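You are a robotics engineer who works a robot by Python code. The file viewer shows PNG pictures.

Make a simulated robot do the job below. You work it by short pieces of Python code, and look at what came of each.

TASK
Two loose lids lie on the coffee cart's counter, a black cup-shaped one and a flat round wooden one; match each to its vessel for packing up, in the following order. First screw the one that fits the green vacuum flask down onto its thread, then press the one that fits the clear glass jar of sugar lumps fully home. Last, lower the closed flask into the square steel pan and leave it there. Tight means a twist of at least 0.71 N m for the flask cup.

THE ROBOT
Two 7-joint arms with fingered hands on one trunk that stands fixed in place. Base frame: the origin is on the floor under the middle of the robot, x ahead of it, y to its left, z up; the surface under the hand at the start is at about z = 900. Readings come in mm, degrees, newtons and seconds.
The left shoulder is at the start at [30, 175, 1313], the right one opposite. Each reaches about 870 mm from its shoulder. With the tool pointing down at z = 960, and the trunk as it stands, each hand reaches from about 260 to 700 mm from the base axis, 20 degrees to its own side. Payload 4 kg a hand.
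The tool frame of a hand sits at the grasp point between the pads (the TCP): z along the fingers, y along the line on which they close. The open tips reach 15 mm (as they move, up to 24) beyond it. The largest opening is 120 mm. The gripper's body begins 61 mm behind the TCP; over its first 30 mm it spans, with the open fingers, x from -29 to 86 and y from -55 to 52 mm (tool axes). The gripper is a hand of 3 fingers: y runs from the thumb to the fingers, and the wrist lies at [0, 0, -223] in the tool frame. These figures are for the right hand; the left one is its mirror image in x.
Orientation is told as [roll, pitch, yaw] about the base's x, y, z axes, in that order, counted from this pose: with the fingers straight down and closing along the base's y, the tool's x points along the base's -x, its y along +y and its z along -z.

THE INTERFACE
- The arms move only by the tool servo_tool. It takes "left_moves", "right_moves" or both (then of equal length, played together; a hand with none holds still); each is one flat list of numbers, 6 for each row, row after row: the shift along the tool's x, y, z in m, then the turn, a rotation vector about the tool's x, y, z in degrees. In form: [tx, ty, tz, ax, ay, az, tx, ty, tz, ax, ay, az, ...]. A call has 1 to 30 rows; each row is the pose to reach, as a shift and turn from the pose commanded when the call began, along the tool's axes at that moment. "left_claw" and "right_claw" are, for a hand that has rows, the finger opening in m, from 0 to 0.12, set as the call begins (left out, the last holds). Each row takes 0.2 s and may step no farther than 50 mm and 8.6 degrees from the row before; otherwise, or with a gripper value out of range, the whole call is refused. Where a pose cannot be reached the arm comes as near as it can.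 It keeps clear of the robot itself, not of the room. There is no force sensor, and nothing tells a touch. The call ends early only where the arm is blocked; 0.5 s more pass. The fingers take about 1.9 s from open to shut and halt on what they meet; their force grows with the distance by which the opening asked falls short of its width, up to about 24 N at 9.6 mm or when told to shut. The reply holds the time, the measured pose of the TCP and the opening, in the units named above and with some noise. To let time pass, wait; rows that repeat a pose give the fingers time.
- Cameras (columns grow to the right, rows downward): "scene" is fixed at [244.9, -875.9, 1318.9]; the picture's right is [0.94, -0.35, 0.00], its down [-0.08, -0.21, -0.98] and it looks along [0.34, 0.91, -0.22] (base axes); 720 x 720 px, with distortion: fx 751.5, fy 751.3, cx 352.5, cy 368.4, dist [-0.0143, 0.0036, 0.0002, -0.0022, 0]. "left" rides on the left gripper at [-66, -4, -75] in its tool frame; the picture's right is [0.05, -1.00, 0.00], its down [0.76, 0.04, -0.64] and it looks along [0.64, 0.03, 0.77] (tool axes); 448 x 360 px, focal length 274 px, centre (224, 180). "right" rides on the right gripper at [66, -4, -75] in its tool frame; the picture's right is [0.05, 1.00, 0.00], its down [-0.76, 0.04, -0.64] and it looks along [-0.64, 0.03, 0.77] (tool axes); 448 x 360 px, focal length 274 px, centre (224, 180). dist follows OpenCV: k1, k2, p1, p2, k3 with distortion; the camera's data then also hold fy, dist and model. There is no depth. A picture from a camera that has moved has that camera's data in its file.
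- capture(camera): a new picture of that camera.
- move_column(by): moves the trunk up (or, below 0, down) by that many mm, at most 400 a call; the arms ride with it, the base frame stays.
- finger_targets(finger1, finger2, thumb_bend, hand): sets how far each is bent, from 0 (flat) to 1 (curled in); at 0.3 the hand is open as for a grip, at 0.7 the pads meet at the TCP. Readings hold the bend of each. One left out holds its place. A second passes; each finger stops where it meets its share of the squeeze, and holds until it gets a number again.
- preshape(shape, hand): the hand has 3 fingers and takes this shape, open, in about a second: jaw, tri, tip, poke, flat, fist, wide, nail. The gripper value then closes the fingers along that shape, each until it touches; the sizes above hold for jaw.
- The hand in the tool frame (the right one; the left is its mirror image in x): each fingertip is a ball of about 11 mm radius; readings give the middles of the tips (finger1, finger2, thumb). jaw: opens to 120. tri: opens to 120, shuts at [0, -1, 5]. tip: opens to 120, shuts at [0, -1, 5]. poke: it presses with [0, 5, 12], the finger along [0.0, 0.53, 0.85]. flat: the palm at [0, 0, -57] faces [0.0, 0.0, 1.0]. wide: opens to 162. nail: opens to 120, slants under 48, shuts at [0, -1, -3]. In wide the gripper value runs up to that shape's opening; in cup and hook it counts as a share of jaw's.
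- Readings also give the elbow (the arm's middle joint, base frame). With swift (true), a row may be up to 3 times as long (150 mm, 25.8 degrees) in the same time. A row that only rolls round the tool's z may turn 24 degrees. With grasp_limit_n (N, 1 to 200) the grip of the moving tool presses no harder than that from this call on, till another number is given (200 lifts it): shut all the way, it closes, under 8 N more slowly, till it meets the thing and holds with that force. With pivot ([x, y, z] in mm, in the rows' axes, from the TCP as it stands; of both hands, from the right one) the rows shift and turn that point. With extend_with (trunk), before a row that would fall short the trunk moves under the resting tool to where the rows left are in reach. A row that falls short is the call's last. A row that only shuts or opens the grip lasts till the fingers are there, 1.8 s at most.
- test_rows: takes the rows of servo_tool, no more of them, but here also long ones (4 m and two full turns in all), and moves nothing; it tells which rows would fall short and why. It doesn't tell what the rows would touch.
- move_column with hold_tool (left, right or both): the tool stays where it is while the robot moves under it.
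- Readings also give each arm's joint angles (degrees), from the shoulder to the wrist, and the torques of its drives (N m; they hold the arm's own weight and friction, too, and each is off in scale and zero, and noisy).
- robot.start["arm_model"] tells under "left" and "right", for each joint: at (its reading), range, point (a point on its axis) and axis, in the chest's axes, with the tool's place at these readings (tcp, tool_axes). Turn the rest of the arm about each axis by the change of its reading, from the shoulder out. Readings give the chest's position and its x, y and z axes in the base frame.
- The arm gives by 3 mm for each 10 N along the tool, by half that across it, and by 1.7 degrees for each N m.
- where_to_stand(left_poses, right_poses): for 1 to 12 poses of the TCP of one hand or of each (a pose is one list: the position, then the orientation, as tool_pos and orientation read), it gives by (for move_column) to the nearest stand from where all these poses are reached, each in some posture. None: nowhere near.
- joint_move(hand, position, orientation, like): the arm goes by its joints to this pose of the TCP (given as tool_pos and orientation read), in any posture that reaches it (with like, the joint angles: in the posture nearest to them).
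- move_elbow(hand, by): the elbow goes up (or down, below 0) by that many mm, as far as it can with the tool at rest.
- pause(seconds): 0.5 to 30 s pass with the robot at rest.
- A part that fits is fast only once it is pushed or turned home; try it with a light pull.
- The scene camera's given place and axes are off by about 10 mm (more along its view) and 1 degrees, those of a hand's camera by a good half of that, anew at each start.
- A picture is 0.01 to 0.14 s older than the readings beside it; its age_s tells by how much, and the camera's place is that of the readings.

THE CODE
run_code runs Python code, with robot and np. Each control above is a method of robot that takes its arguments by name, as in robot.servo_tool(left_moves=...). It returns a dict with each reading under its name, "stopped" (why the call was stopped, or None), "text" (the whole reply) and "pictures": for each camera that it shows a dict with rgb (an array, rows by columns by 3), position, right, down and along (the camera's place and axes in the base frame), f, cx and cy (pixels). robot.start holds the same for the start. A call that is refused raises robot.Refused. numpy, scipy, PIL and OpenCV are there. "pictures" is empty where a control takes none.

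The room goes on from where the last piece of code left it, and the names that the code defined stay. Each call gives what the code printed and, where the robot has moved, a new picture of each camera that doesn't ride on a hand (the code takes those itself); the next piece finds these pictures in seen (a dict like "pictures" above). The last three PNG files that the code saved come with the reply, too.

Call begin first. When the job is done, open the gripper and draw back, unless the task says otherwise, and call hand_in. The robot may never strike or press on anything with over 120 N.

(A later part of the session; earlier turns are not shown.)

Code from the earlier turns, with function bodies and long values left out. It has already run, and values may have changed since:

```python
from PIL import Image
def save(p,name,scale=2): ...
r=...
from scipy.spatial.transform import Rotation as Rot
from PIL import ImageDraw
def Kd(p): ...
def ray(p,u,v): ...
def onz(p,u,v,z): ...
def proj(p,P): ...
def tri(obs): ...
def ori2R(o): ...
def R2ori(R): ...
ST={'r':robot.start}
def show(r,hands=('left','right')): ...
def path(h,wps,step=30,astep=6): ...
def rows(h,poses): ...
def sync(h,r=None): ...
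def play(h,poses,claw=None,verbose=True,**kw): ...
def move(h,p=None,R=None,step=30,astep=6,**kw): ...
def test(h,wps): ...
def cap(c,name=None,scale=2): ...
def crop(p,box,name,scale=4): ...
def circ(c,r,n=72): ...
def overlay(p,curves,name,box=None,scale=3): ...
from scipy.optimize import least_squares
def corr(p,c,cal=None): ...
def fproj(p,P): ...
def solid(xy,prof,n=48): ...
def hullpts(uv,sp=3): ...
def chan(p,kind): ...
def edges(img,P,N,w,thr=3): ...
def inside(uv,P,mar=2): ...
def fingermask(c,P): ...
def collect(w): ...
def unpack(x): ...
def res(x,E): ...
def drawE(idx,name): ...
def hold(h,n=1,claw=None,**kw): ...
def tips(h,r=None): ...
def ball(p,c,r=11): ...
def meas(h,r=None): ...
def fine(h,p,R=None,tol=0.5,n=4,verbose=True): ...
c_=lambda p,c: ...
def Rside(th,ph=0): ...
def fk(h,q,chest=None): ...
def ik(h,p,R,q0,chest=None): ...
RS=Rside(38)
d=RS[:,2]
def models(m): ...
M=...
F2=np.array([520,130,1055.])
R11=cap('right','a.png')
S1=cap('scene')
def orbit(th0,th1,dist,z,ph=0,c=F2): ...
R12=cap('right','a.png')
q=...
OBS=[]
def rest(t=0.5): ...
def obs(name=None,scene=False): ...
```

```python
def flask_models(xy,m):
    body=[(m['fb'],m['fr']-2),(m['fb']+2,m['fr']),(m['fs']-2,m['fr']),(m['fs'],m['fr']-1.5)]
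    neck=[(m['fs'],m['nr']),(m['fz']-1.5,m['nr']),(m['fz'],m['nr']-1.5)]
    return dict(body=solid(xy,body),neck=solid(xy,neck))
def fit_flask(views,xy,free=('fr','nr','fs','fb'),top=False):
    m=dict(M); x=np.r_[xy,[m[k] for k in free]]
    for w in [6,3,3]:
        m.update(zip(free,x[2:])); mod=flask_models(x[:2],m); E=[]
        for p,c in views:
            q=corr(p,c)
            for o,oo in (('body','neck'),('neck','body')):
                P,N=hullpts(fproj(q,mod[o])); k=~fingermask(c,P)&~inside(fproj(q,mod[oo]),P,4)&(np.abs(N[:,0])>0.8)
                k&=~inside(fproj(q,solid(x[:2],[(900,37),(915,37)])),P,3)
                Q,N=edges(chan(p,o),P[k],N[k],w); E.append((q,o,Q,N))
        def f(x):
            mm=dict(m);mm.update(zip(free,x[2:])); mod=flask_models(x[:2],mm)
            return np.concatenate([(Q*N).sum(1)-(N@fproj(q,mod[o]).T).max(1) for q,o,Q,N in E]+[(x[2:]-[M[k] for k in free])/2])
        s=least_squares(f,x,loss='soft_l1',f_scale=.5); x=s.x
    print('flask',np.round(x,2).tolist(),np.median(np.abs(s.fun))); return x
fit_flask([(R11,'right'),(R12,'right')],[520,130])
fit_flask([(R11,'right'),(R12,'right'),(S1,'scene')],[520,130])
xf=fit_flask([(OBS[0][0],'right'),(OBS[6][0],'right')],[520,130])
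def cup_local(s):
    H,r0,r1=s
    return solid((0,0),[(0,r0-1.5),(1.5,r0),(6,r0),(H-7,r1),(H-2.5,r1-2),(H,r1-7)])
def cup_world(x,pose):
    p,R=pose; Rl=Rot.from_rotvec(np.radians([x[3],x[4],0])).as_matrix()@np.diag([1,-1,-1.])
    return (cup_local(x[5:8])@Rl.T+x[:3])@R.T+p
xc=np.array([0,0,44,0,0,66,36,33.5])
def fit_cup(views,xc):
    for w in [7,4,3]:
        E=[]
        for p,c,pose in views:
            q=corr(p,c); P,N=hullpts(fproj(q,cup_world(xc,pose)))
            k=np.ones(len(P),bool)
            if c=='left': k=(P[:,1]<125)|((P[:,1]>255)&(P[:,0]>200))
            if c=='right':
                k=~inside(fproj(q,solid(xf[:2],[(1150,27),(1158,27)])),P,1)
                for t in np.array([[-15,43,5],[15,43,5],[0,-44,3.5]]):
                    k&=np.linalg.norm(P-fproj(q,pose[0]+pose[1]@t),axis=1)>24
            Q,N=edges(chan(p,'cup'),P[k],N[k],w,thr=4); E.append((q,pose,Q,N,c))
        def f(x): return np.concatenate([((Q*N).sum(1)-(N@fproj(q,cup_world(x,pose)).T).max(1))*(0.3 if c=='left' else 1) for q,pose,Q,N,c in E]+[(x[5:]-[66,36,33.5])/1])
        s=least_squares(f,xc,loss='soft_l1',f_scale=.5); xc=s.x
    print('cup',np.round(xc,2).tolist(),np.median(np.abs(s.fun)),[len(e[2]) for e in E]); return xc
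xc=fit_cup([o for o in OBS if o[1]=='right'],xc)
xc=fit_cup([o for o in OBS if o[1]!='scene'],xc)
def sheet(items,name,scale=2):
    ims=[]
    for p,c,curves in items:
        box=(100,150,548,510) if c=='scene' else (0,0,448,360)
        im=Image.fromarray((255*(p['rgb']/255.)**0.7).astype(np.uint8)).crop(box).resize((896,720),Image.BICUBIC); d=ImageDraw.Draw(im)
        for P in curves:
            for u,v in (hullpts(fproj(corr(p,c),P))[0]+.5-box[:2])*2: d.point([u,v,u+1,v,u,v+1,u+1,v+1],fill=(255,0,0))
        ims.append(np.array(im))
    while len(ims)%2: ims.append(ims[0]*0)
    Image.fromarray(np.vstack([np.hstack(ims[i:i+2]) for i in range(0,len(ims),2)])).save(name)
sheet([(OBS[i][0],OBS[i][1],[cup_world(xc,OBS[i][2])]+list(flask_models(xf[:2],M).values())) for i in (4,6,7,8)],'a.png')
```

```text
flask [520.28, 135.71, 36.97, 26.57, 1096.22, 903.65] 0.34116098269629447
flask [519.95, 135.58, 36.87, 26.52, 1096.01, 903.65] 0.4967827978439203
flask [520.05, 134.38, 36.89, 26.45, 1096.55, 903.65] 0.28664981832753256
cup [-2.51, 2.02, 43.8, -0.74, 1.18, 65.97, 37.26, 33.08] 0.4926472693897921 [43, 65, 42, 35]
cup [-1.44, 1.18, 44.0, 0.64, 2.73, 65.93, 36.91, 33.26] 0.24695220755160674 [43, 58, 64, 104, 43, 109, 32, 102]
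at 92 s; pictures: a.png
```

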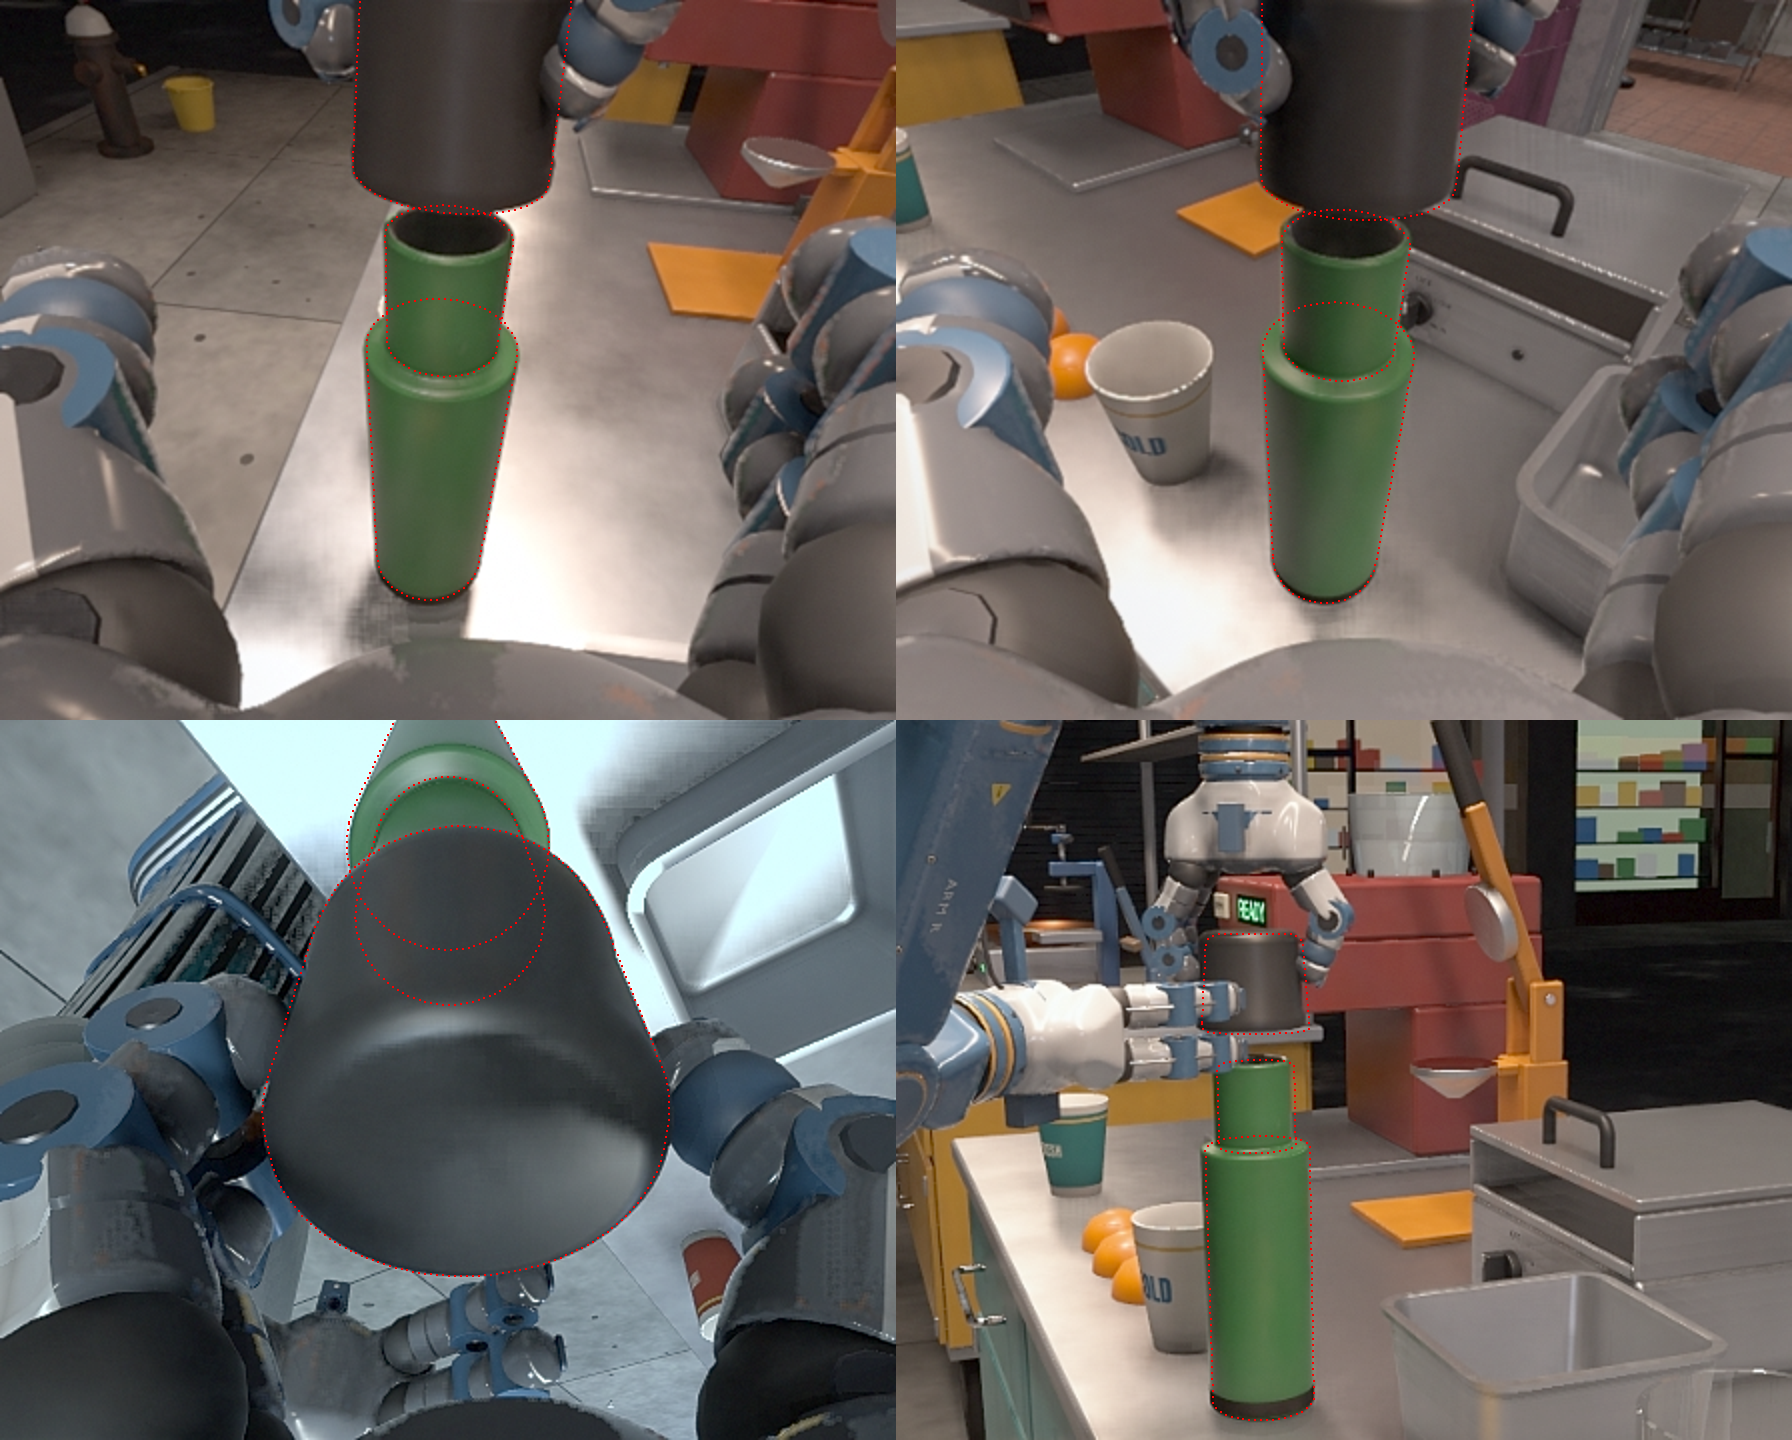

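```python
def fit_flask_left(obsl,xy):
    x=np.array(xy,float)
    for w in [6,3,3]:
        mod=flask_models(x,M);E=[]
        for p,c,pose in obsl:
            q=corr(p,c); P,N=hullpts(fproj(q,mod['body']),1.5); k=~inside(fproj(q,cup_world(xc,pose)),P,4)&(P[:,1]>3)
            Q,N=edges(chan(p,'body'),P[k],N[k],w); E.append((q,Q,N))
        s=least_squares(lambda x:np.concatenate([(Q*N).sum(1)-(N@fproj(q,flask_models(x,M)['body']).T).max(1) for q,Q,N in E]),x,loss='soft_l1',f_scale=.5);x=s.x
    print(x,np.median(np.abs(s.fun)),np.median(s.fun),[len(e[1]) for e in E]); return x
fit_flask_left([o for o in OBS if o[1]=='left'],[520,134])
FX=np.array([519.8,134.2])
cb=np.array([-2.0,1.6,44]); Rt=Rot.from_rotvec(np.radians([0,1.6,0])).as_matrix()
def cup_pose(zb,yaw,xy=None):
    xy=FX if xy is None else xy
    R=ori2R([0,0,yaw])@Rt.T
    return np.r_[xy,zb]-R@cb,R
move('left',*cup_pose(1166,60),step=8)
obs('a.png',True)
def cupb():
    p,R=meas('left'); return p+R@cb
print('cup bottom',cupb())
sheet([(OBS[i][0],OBS[i][1],[cup_world(xc,OBS[i][2])]+list(flask_models(FX,M).values())) for i in (-3,-2)],'b.png')
```

```text
[520.3 133.4] 0.2746295971187749 -0.05704593154177928 [65, 80, 82, 74]
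left pos [ 519.9  129.5 1209.4] ori [0.4, -1.5, 59.8] w 63.3 err [ 0.3 -1.1 -0.5] rot err(tool) [-0.39, 0.1, 0.2] 
   q [-30.2, 39.6, -29.3, 89.6, -4.0, 56.8, 158.4] tq [-5.43, -13.99, 0.03, -5.6, -0.15, -0.1, 0.1] elb [243.4, 156.6, 1571.3]
stopped None t 92.4 chest [1.7, 0.1, 1311.9]
cup bottom [ 520.1  133.  1165.8]
at 93 s; pictures: scene, a.png, b.png
```

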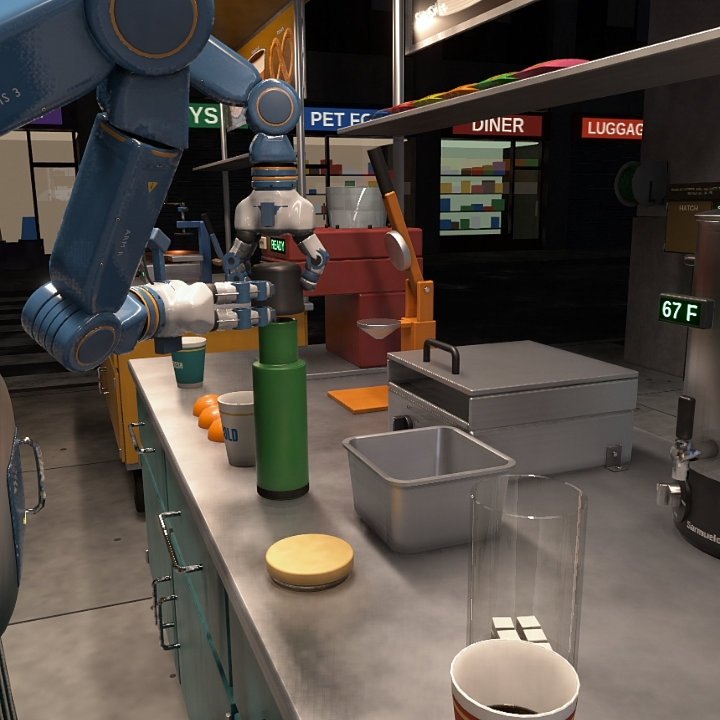

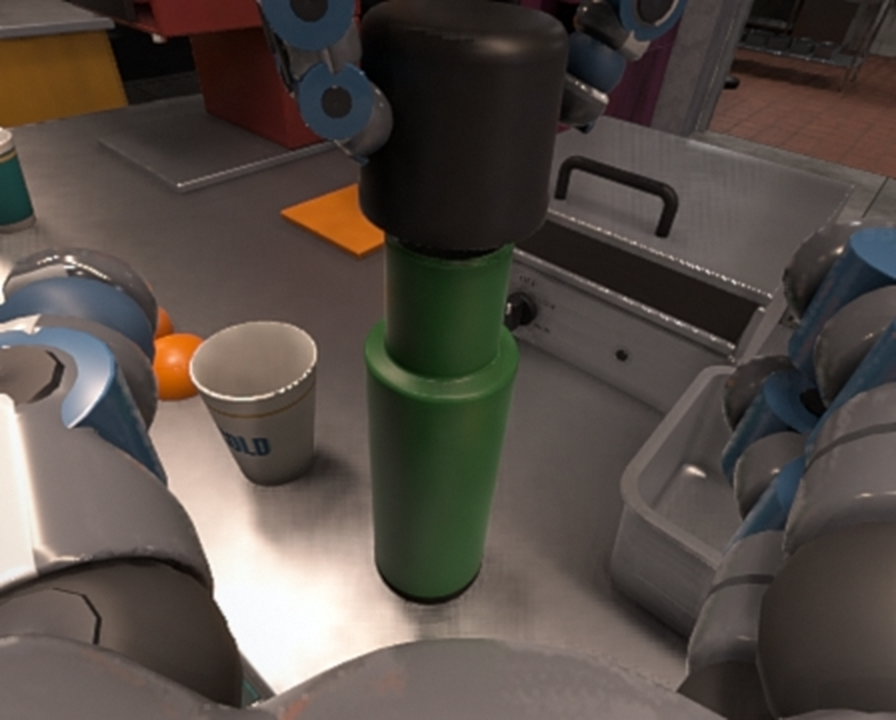

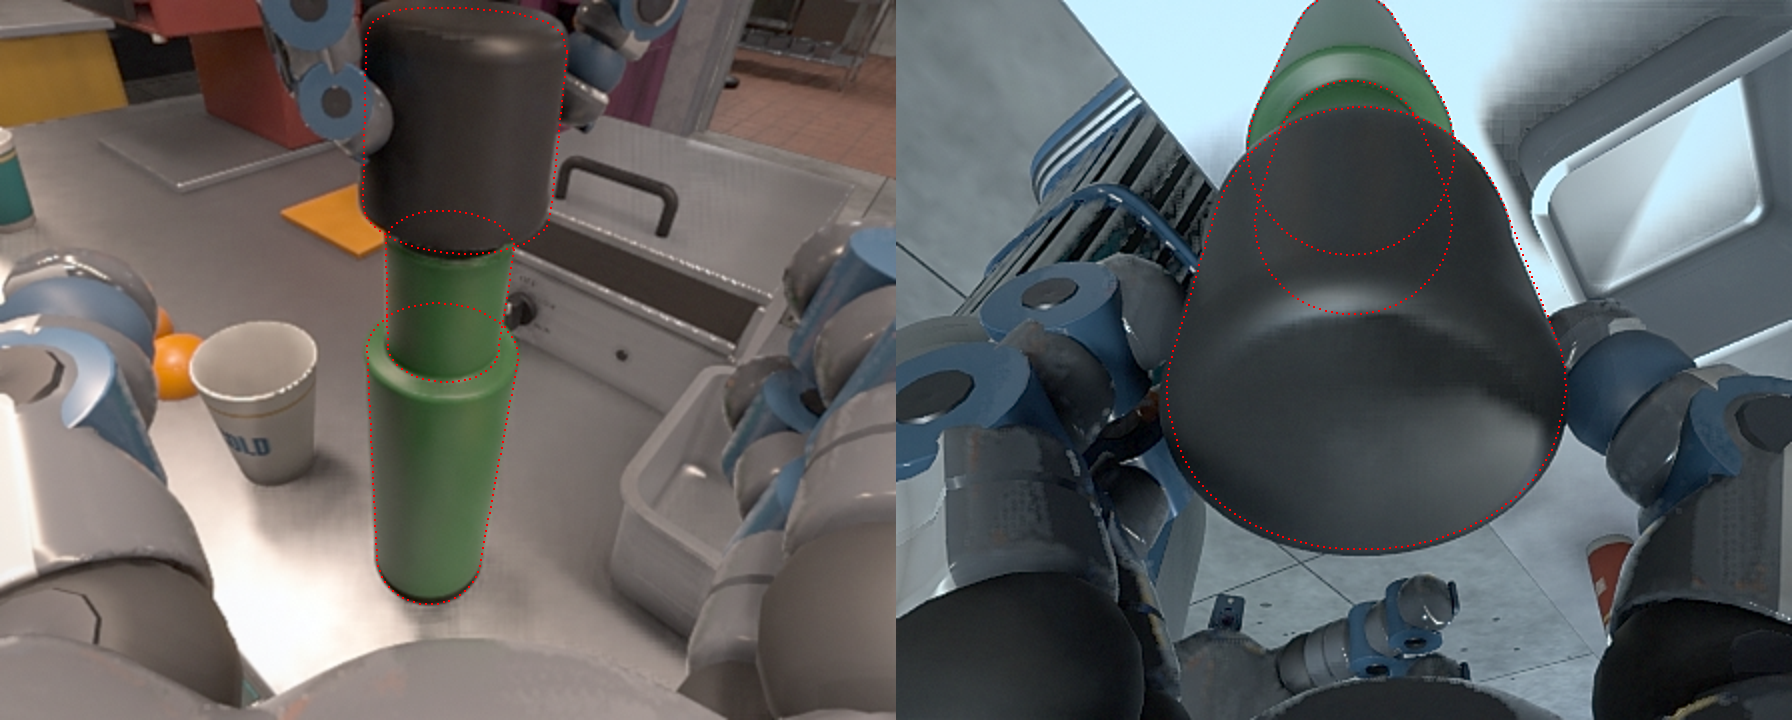

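```python
for zb in [1150,1135]:
    move('left',*cup_pose(zb,60),step=3); print('cup bottom',cupb())
obs('a.png',True)
sheet([(OBS[i][0],OBS[i][1],[cup_world(xc,OBS[i][2])]+list(flask_models(FX,M).values())) for i in (-3,-2)],'b.png')
```

```text
left pos [ 520.2  130.7 1194.7] ori [0.3, -1.5, 59.7] w 63.3 err [0.6 0.1 0.8] rot err(tool) [-0.29, 0.1, 0.3] 
   q [-29.5, 40.7, -29.2, 90.7, -3.6, 54.4, 158.1] tq [-4.91, -14.57, 0.21, -5.25, -0.15, -0.13, 0.14] elb [245.1, 159.1, 1565.9]
stopped None t 94.6 chest [1.8, -0.0, 1311.9]
cup bottom [ 520.2  134.3 1150.8]
left pos [ 518.7  129.2 1179.6] ori [0.3, -1.5, 59.8] w 63.3 err [-0.9 -1.4  0.7] rot err(tool) [-0.29, 0.1, 0.2] 
   q [-29.0, 41.8, -29.0, 91.8, -3.3, 52.2, 157.9] tq [-4.9, -14.05, 0.33, -5.1, -0.02, -0.05, 0.1] elb [252.7, 152.0, 1562.5]
stopped None t 95.8 chest [1.7, -0.0, 1311.9]
cup bottom [ 518.7  132.8 1135.7]
at 96 s; pictures: scene, a.png, b.png
```

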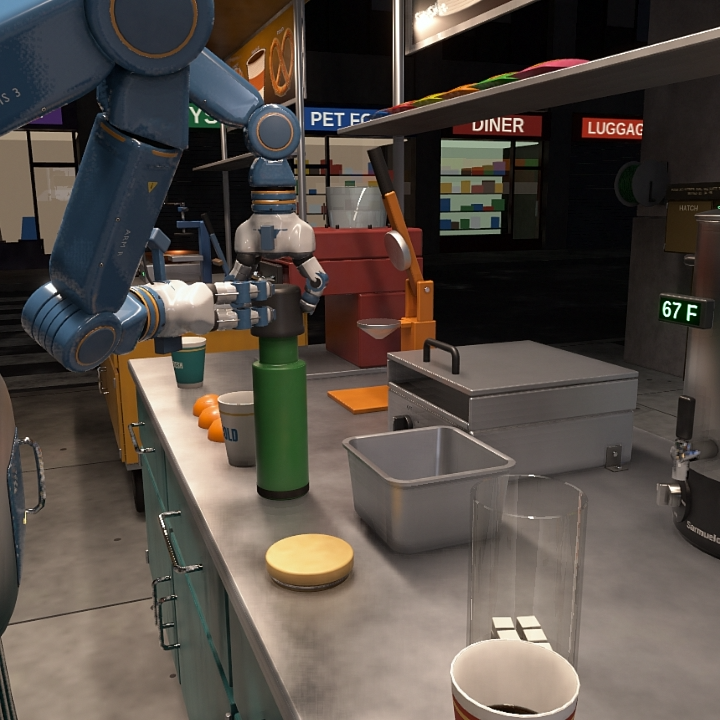

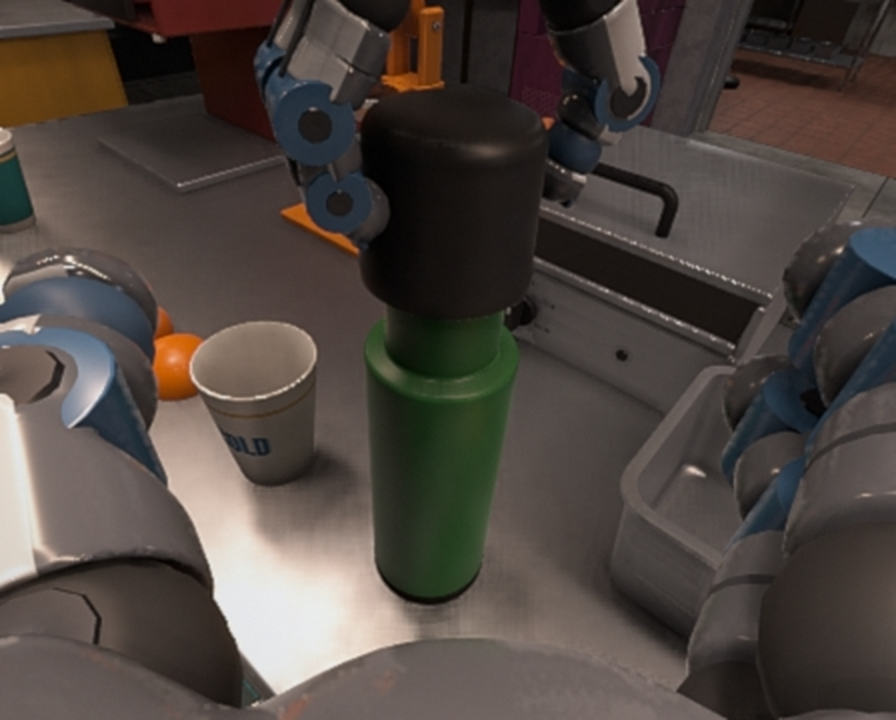

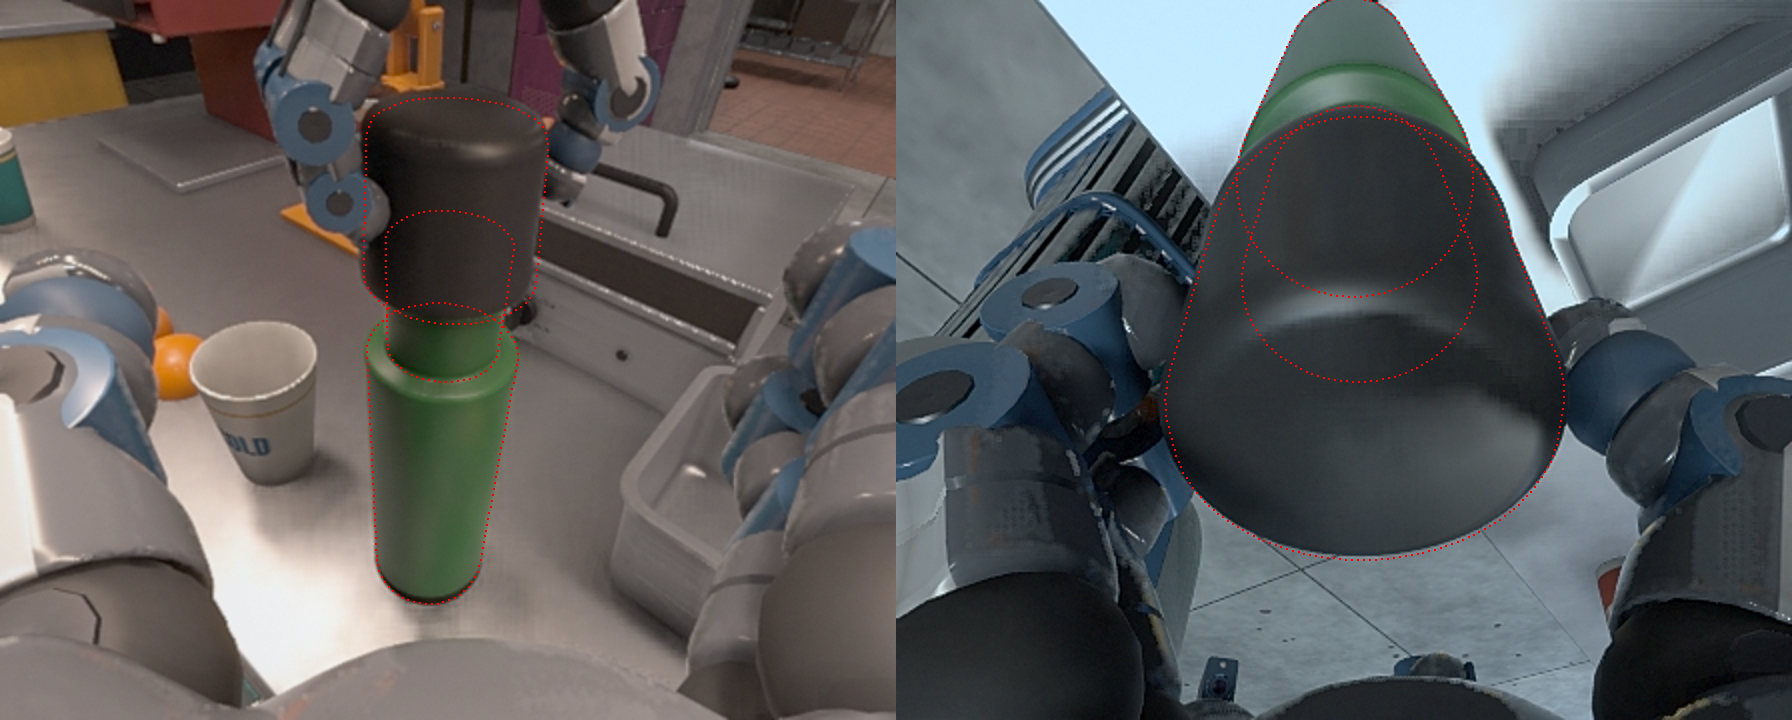

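```python
def avg(h,n=4):
    P=[];T=[];Rs=[]
    for i in range(n):
        r=rest(); P.append(r[h+'_tool_pos']);T.append(r[h+'_joint torques']);Rs.append(ori2R(r[h+'_orientation']))
    return np.mean(P,0),Rot.from_matrix(np.array(Rs)).mean().as_matrix(),np.mean(T,0)
for zb in [1120,1112,1107,1103,1100,1097]:
    move('left',*cup_pose(zb,60),step=3,verbose=False)
    p,R,T=avg('left',2); b=p+R@cb
    print(zb,b,np.round(T,2).tolist(),ST['r']['left_width'],ST['r']['left_bend'])
    if b[2]-zb>2.2: break
obs('a.png',True)
sheet([(OBS[i][0],OBS[i][1],[cup_world(xc,OBS[i][2])]+list(flask_models(FX,M).values())) for i in (-3,-2)],'b.png')
```

```text
1120 [ 518.6  134.1 1119.5] [-5.21, -14.73, 0.38, -5.38, -0.05, -0.02, 0.14] 63.3 [0.48, 0.49, 0.49]
1112 [ 519.2  135.5 1112.3] [-5.01, -14.82, -0.18, -5.38, -0.12, -0.06, 0.1] 63.4 [0.48, 0.49, 0.49]
1107 [ 518.2  133.9 1106.4] [-5.02, -14.8, -0.32, -5.32, -0.11, 0.06, 0.12] 63.4 [0.48, 0.49, 0.49]
1103 [ 519.3  132.7 1103.4] [-5.3, -15.1, -0.01, -5.77, 0.0, -0.1, 0.12] 63.4 [0.48, 0.49, 0.49]
1100 [ 520.  133. 1103.] [-4.81, -12.84, 0.38, -4.27, 0.14, -0.24, 0.12] 63.4 [0.48, 0.5, 0.49]
at 106 s; pictures: scene, a.png, b.png
```

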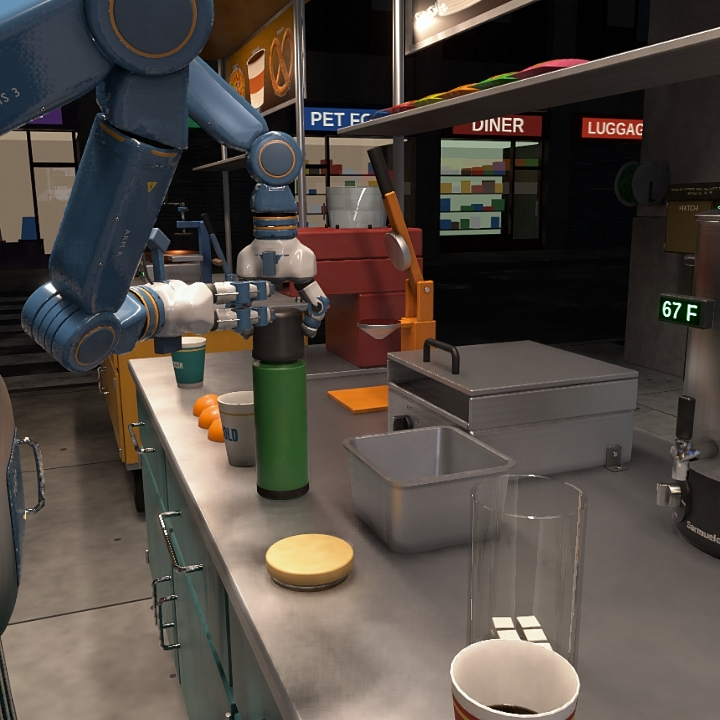

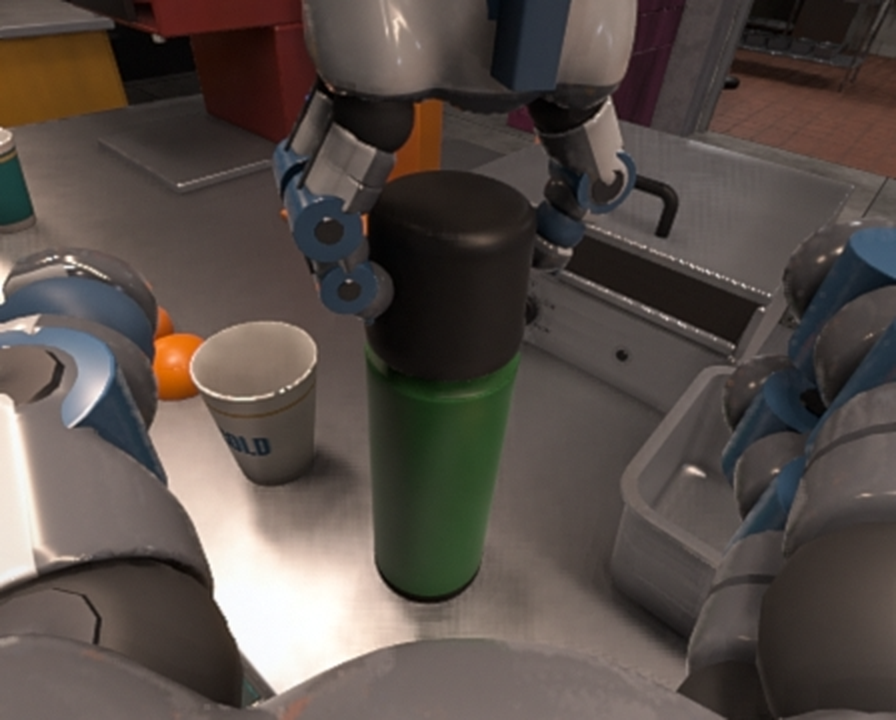

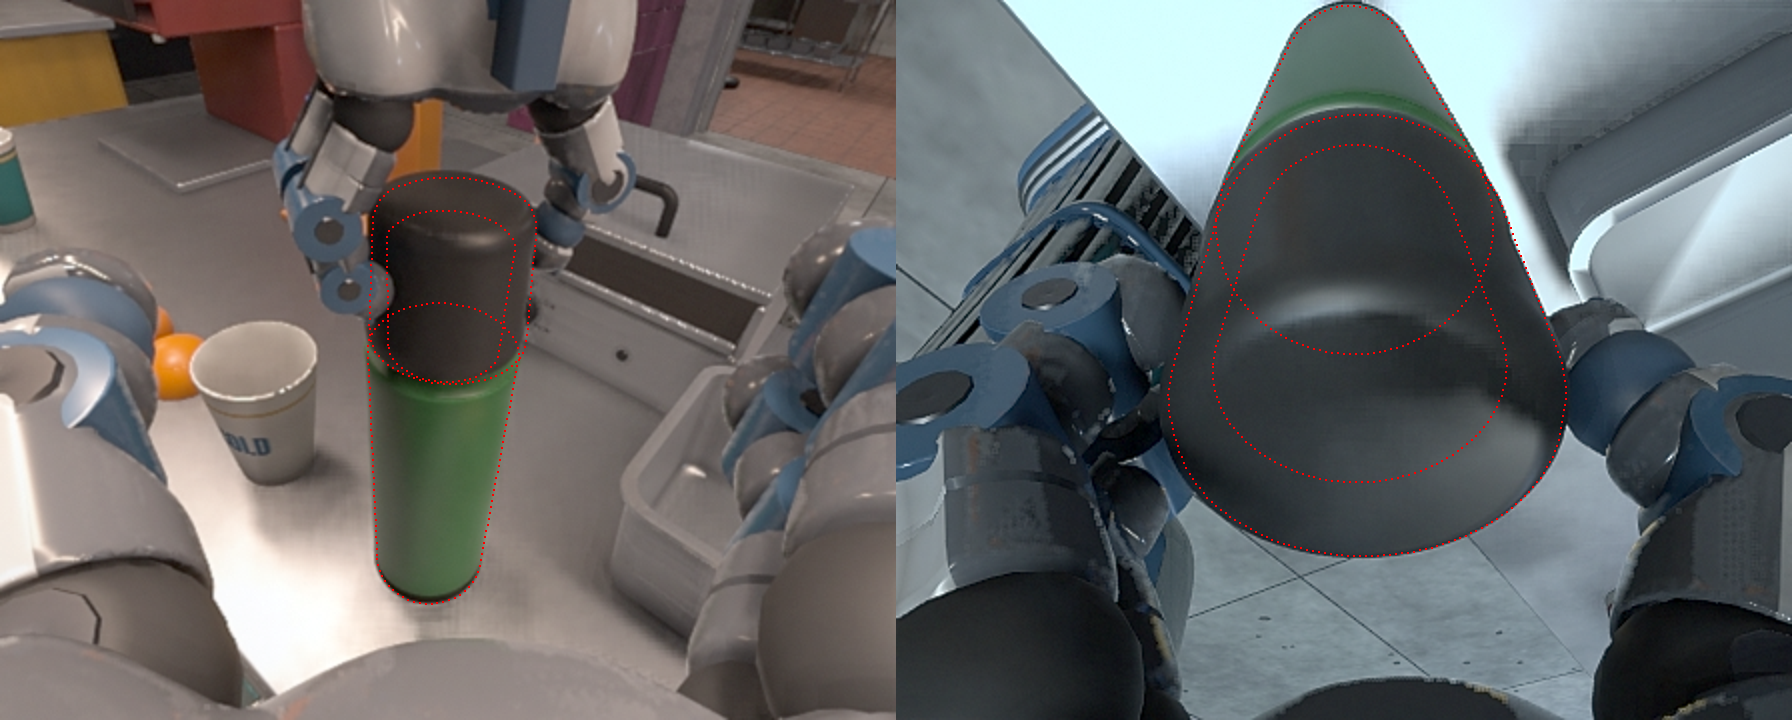

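```python
G=np.r_[FX,990.]
wp=[(G-d*100+[0,0,80],RS),(G-d*75,RS),(G-d*3,RS)]
test('right',wp)
move('left',*cup_pose(1102.5,60),step=3,verbose=False)
play('right',path('right',wp,18),claw=100)
p=cap('right'); pm,Rm=meas('right'); print('flask in tool',Rm.T@(G-pm))
sheet([(p,'right',list(flask_models(FX,M).values()))],'a.png')
```

```text
every row is in reach
right fingertips at the last pose, as now bent (base frame): [[563.0, 83.0, 1006.0], [563.0, 83.0, 976.0], [477.0, 190.0, 991.0]]
right pos [519.7 133.2 990.9] ori [-1.9, 89.9, -143.8] w 98.9 err [2.3 0.8 0.9] rot err(tool) [0.1, -0.1, 0.0] 
   q [-3.1, 92.9, 5.8, 96.7, -31.2, -82.8, 63.8] tq [-4.55, -16.36, 4.81, -1.38, -0.57, -1.15, -0.14] elb [358.1, -136.2, 1269.5]
stopped None t 110.6 chest [0.1, -0.4, 1312.9]
flask in tool [-0.9 -0.7  0.7]
at 111 s; pictures: scene, a.png
```

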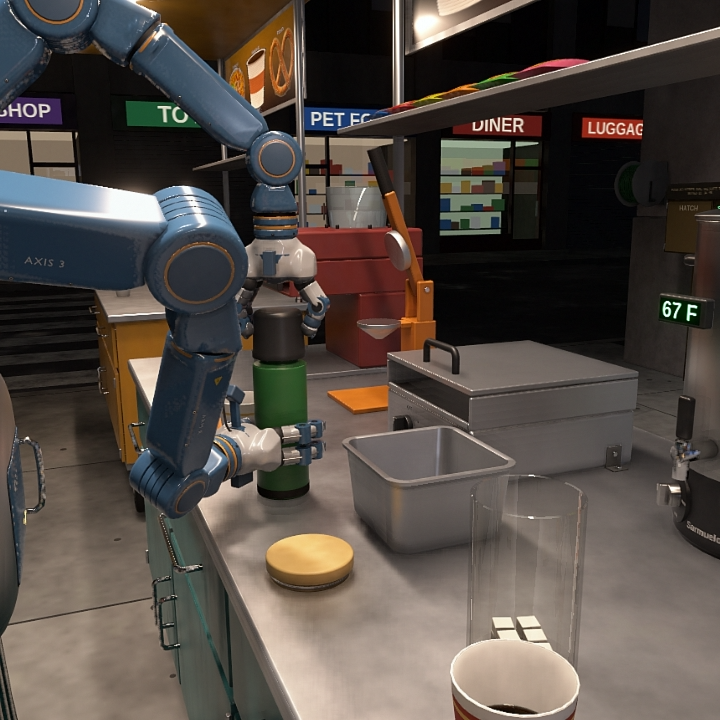

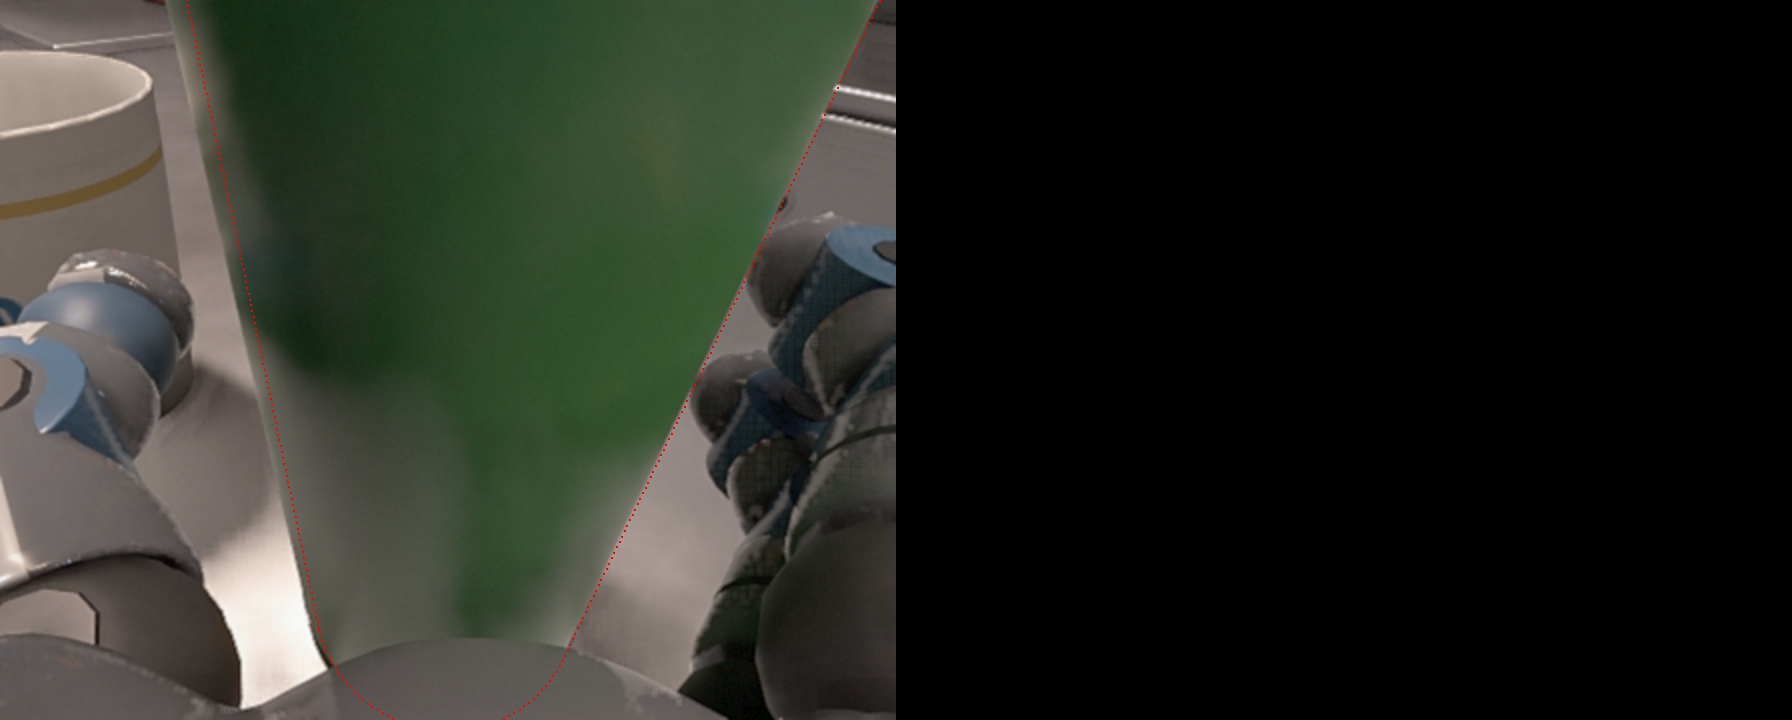

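```python
hold('right',7,claw=0,grasp_limit_n=4,verbose=False)
hold('left',4,claw=85,verbose=False)
hold('right',4,claw=0,grasp_limit_n=200)
print(ST['r']['right_fingertips'])
move('left',np.r_[FX,1146],ori2R([0,0,62]),step=3)
Ls=[cap('left') for i in range(3)]
def cup_on(xy,zb,s=(66,36.9,33.3)): return cup_local(s)+np.r_[xy,zb]
def fit_cup_on(ps,x0=(520,134,1103)):
    x=np.array(x0,float)
    for w in [6,3,3]:
        E=[]
        for p in ps:
            q=corr(p,'left'); P,N=hullpts(fproj(q,cup_on(x[:2],x[2]))); k=(P[:,1]<125)|((P[:,1]>255)&(P[:,0]>200))
            Q,N=edges(chan(p,'cup'),P[k],N[k],w,thr=4);E.append((q,Q,N))
        s=least_squares(lambda x:np.concatenate([(Q*N).sum(1)-(N@fproj(q,cup_on(x[:2],x[2])).T).max(1) for q,Q,N in E]),x,loss='soft_l1',f_scale=.5);x=s.x
    print('cup on',x,np.median(np.abs(s.fun)));return x
xo=fit_cup_on(Ls)
sheet([(Ls[0],'left',[cup_on(FX,1103.5),flask_models(FX,M)['body']]),(cap('right'),'right',[flask_models(FX,M)['body']])],'a.png')
```

```text
right pos [519.8 133.4 991. ] ori [16.0, 89.8, -126.0] w 67.4 err [2.4 1.  1. ] rot err(tool) [0.0, -0.19, -0.06] 
   q [-3.1, 92.9, 5.8, 96.7, -31.2, -82.7, 63.8] tq [-4.35, -15.93, 4.79, -1.14, -0.54, -1.14, 0.01] elb [358.1, -136.2, 1269.5]
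stopped None t 116.0 chest [0.1, -0.2, 1312.9]
[[14.0, 46.6, 5.1], [-14.9, 46.3, 5.3], [-0.1, -44.1, 2.8]]
left pos [ 520.   133.7 1147.6] ori [0.1, 0.1, 61.8] w 84.9 err [ 0.2 -0.5  1.6] rot err(tool) [-0.1, 0.1, 0.2] 
   q [-25.3, 44.3, -27.0, 92.5, -2.0, 48.4, 158.2] tq [-4.98, -14.31, 0.47, -5.16, -0.06, 0.04, 0.13] elb [269.4, 160.3, 1549.9]
stopped None t 116.7 chest [0.0, -0.1, 1312.9]
cup on [ 521.   133.6 1103.5] 0.32283519390958304
at 117 s; pictures: scene, a.png
```

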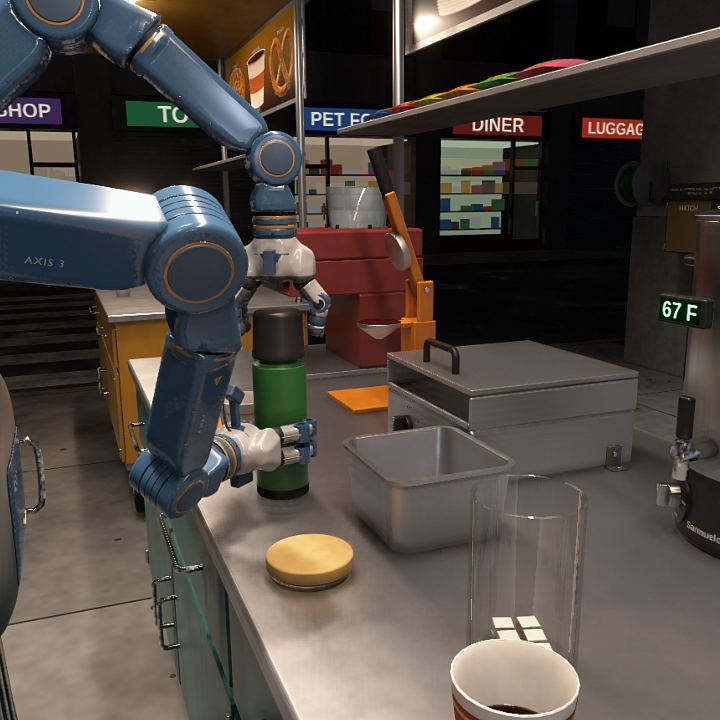

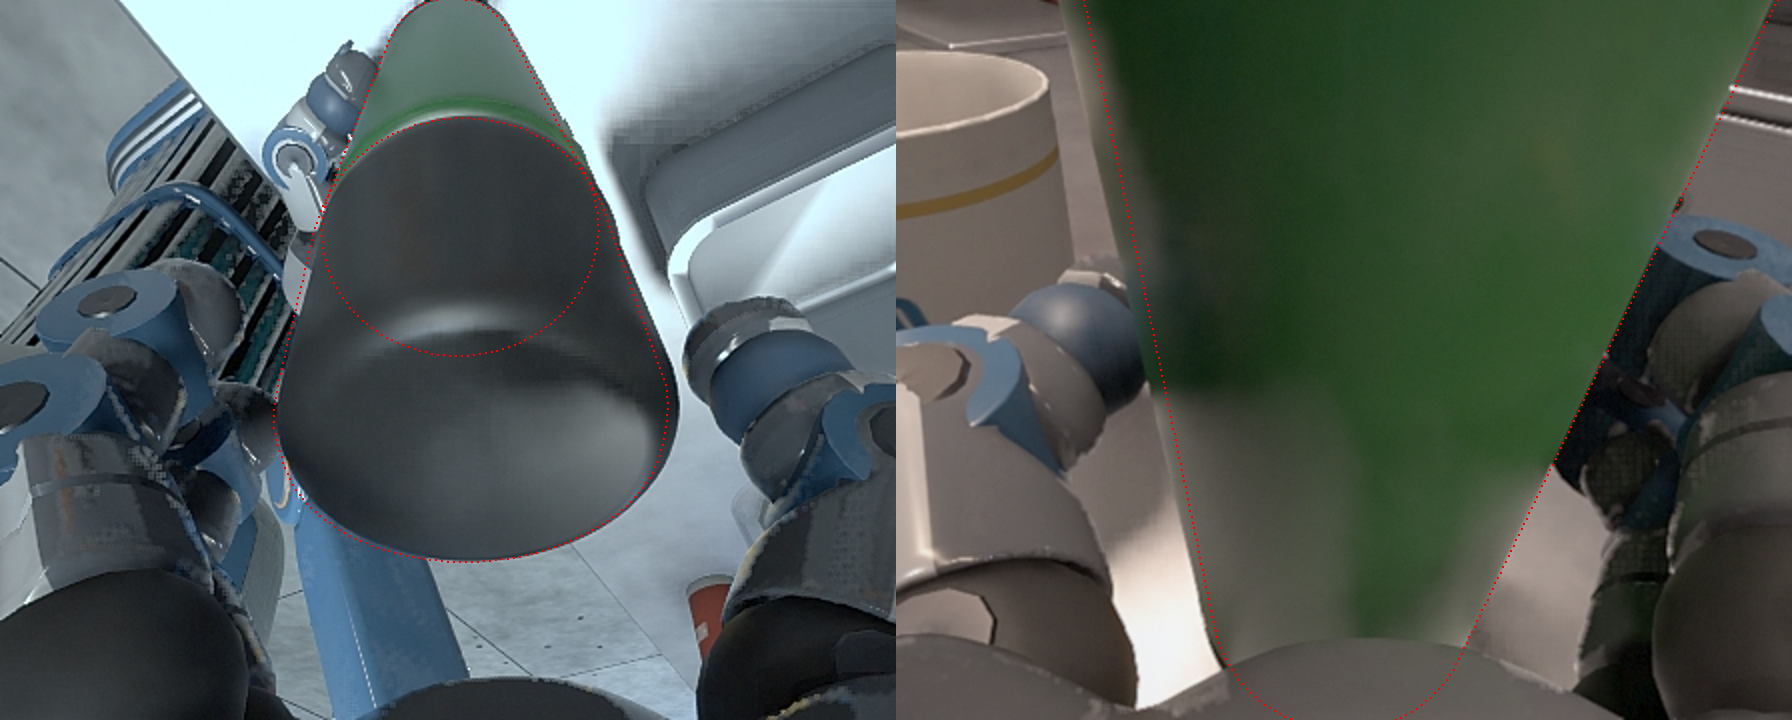

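```python
hold('left',5,claw=0,grasp_limit_n=6,verbose=False)
hold('left',4,claw=0,grasp_limit_n=200)
print(ST['r']['left_fingertips'])
AX=np.array([520.3,133.9]); YAW=62.; ZC=1145.
p,R,T0=avg('left',3); print(p,np.round(T0,2).tolist())
def yaw_of(R): return np.degrees(np.arctan2(-R[1,0],-R[0,0]))
def wrap(a): return (a+180)%360-180
def turn(dy,dz=0,astep=6):
    global YAW,ZC
    YAW+=dy; ZC+=dz
    r=move('left',np.r_[AX,ZC],ori2R([0,0,YAW]),astep=astep,step=3,verbose=False)
    r2=rest(); T=(np.array(r['left_joint torques'])+r2['left_joint torques'])/2
    p,R=meas('left'); pr,Rr=meas('right')
    print('yaw %.0f lag %.2f'%(YAW,wrap(yaw_of(R)-YAW)),'pos',p,'zc',round(ZC,1),'q7',r2['left_joint angles'][6],'T',np.round(T,2).tolist(),'w',r2['left_width'],'| R az %.2f'%np.degrees(np.arctan2(Rr[1,2],Rr[0,2])),pr,r2['right_joint torques'][4:],r['stopped'])
    return T,p,R
for i in range(4):
    T,p,R=turn(-30,-0.25)
    if abs(T[6]-T0[6])>0.45: break
cap('left','a.png');
```

```text
left pos [ 519.9  134.  1145.5] ori [0.3, 0.1, 61.9] w 63.7 err [ 0.1 -0.2 -0.5] rot err(tool) [-0.3, 0.1, 0.1] 
   q [-25.1, 44.4, -26.9, 92.5, -2.0, 48.4, 158.1] tq [-5.03, -15.2, 0.04, -5.7, -0.09, 0.0, 0.15] elb [268.7, 162.4, 1544.6]
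stopped None t 119.6 chest [0.2, -0.3, 1312.9]
[[-14.8, 40.7, 4.5], [14.3, 40.7, 5.5], [0.0, -44.9, 2.5]]
[ 519.9  134.  1145.6] [-5.11, -15.7, 0.03, -5.45, -0.1, -0.01, 0.15]
yaw 32 lag -0.10 pos [ 521.   132.9 1145.5] zc 1144.8 q7 133.5 T [-5.62, -14.38, 1.25, -5.19, 0.08, -0.21, 0.07] w 63.7 | R az 37.80 [519.8 133.  991.1] [-0.87, -1.0, 0.02] None
yaw 2 lag 0.30 pos [ 519.6  134.7 1144.6] zc 1144.5 q7 108.0 T [-5.48, -14.56, 1.68, -5.16, -0.04, -0.33, 0.06] w 63.7 | R az 37.90 [519.9 133.  991.1] [-0.98, -0.94, -0.05] None
yaw -28 lag 0.20 pos [ 521.1  134.2 1144.7] zc 1144.2 q7 82.4 T [-5.22, -14.92, 2.3, -5.24, -0.01, -0.29, 0.08] w 63.7 | R az 38.00 [519.9 132.9 991.1] [-0.9, -0.86, -0.11] None
yaw -58 lag 0.30 pos [ 520.6  132.7 1143.9] zc 1144.0 q7 57.3 T [-5.52, -15.0, 3.24, -4.43, 0.14, -0.25, 0.08] w 63.7 | R az 37.80 [519.9 132.8 991.2] [-0.98, -0.84, -0.07] None
at 129 s; pictures: scene, a.png
```

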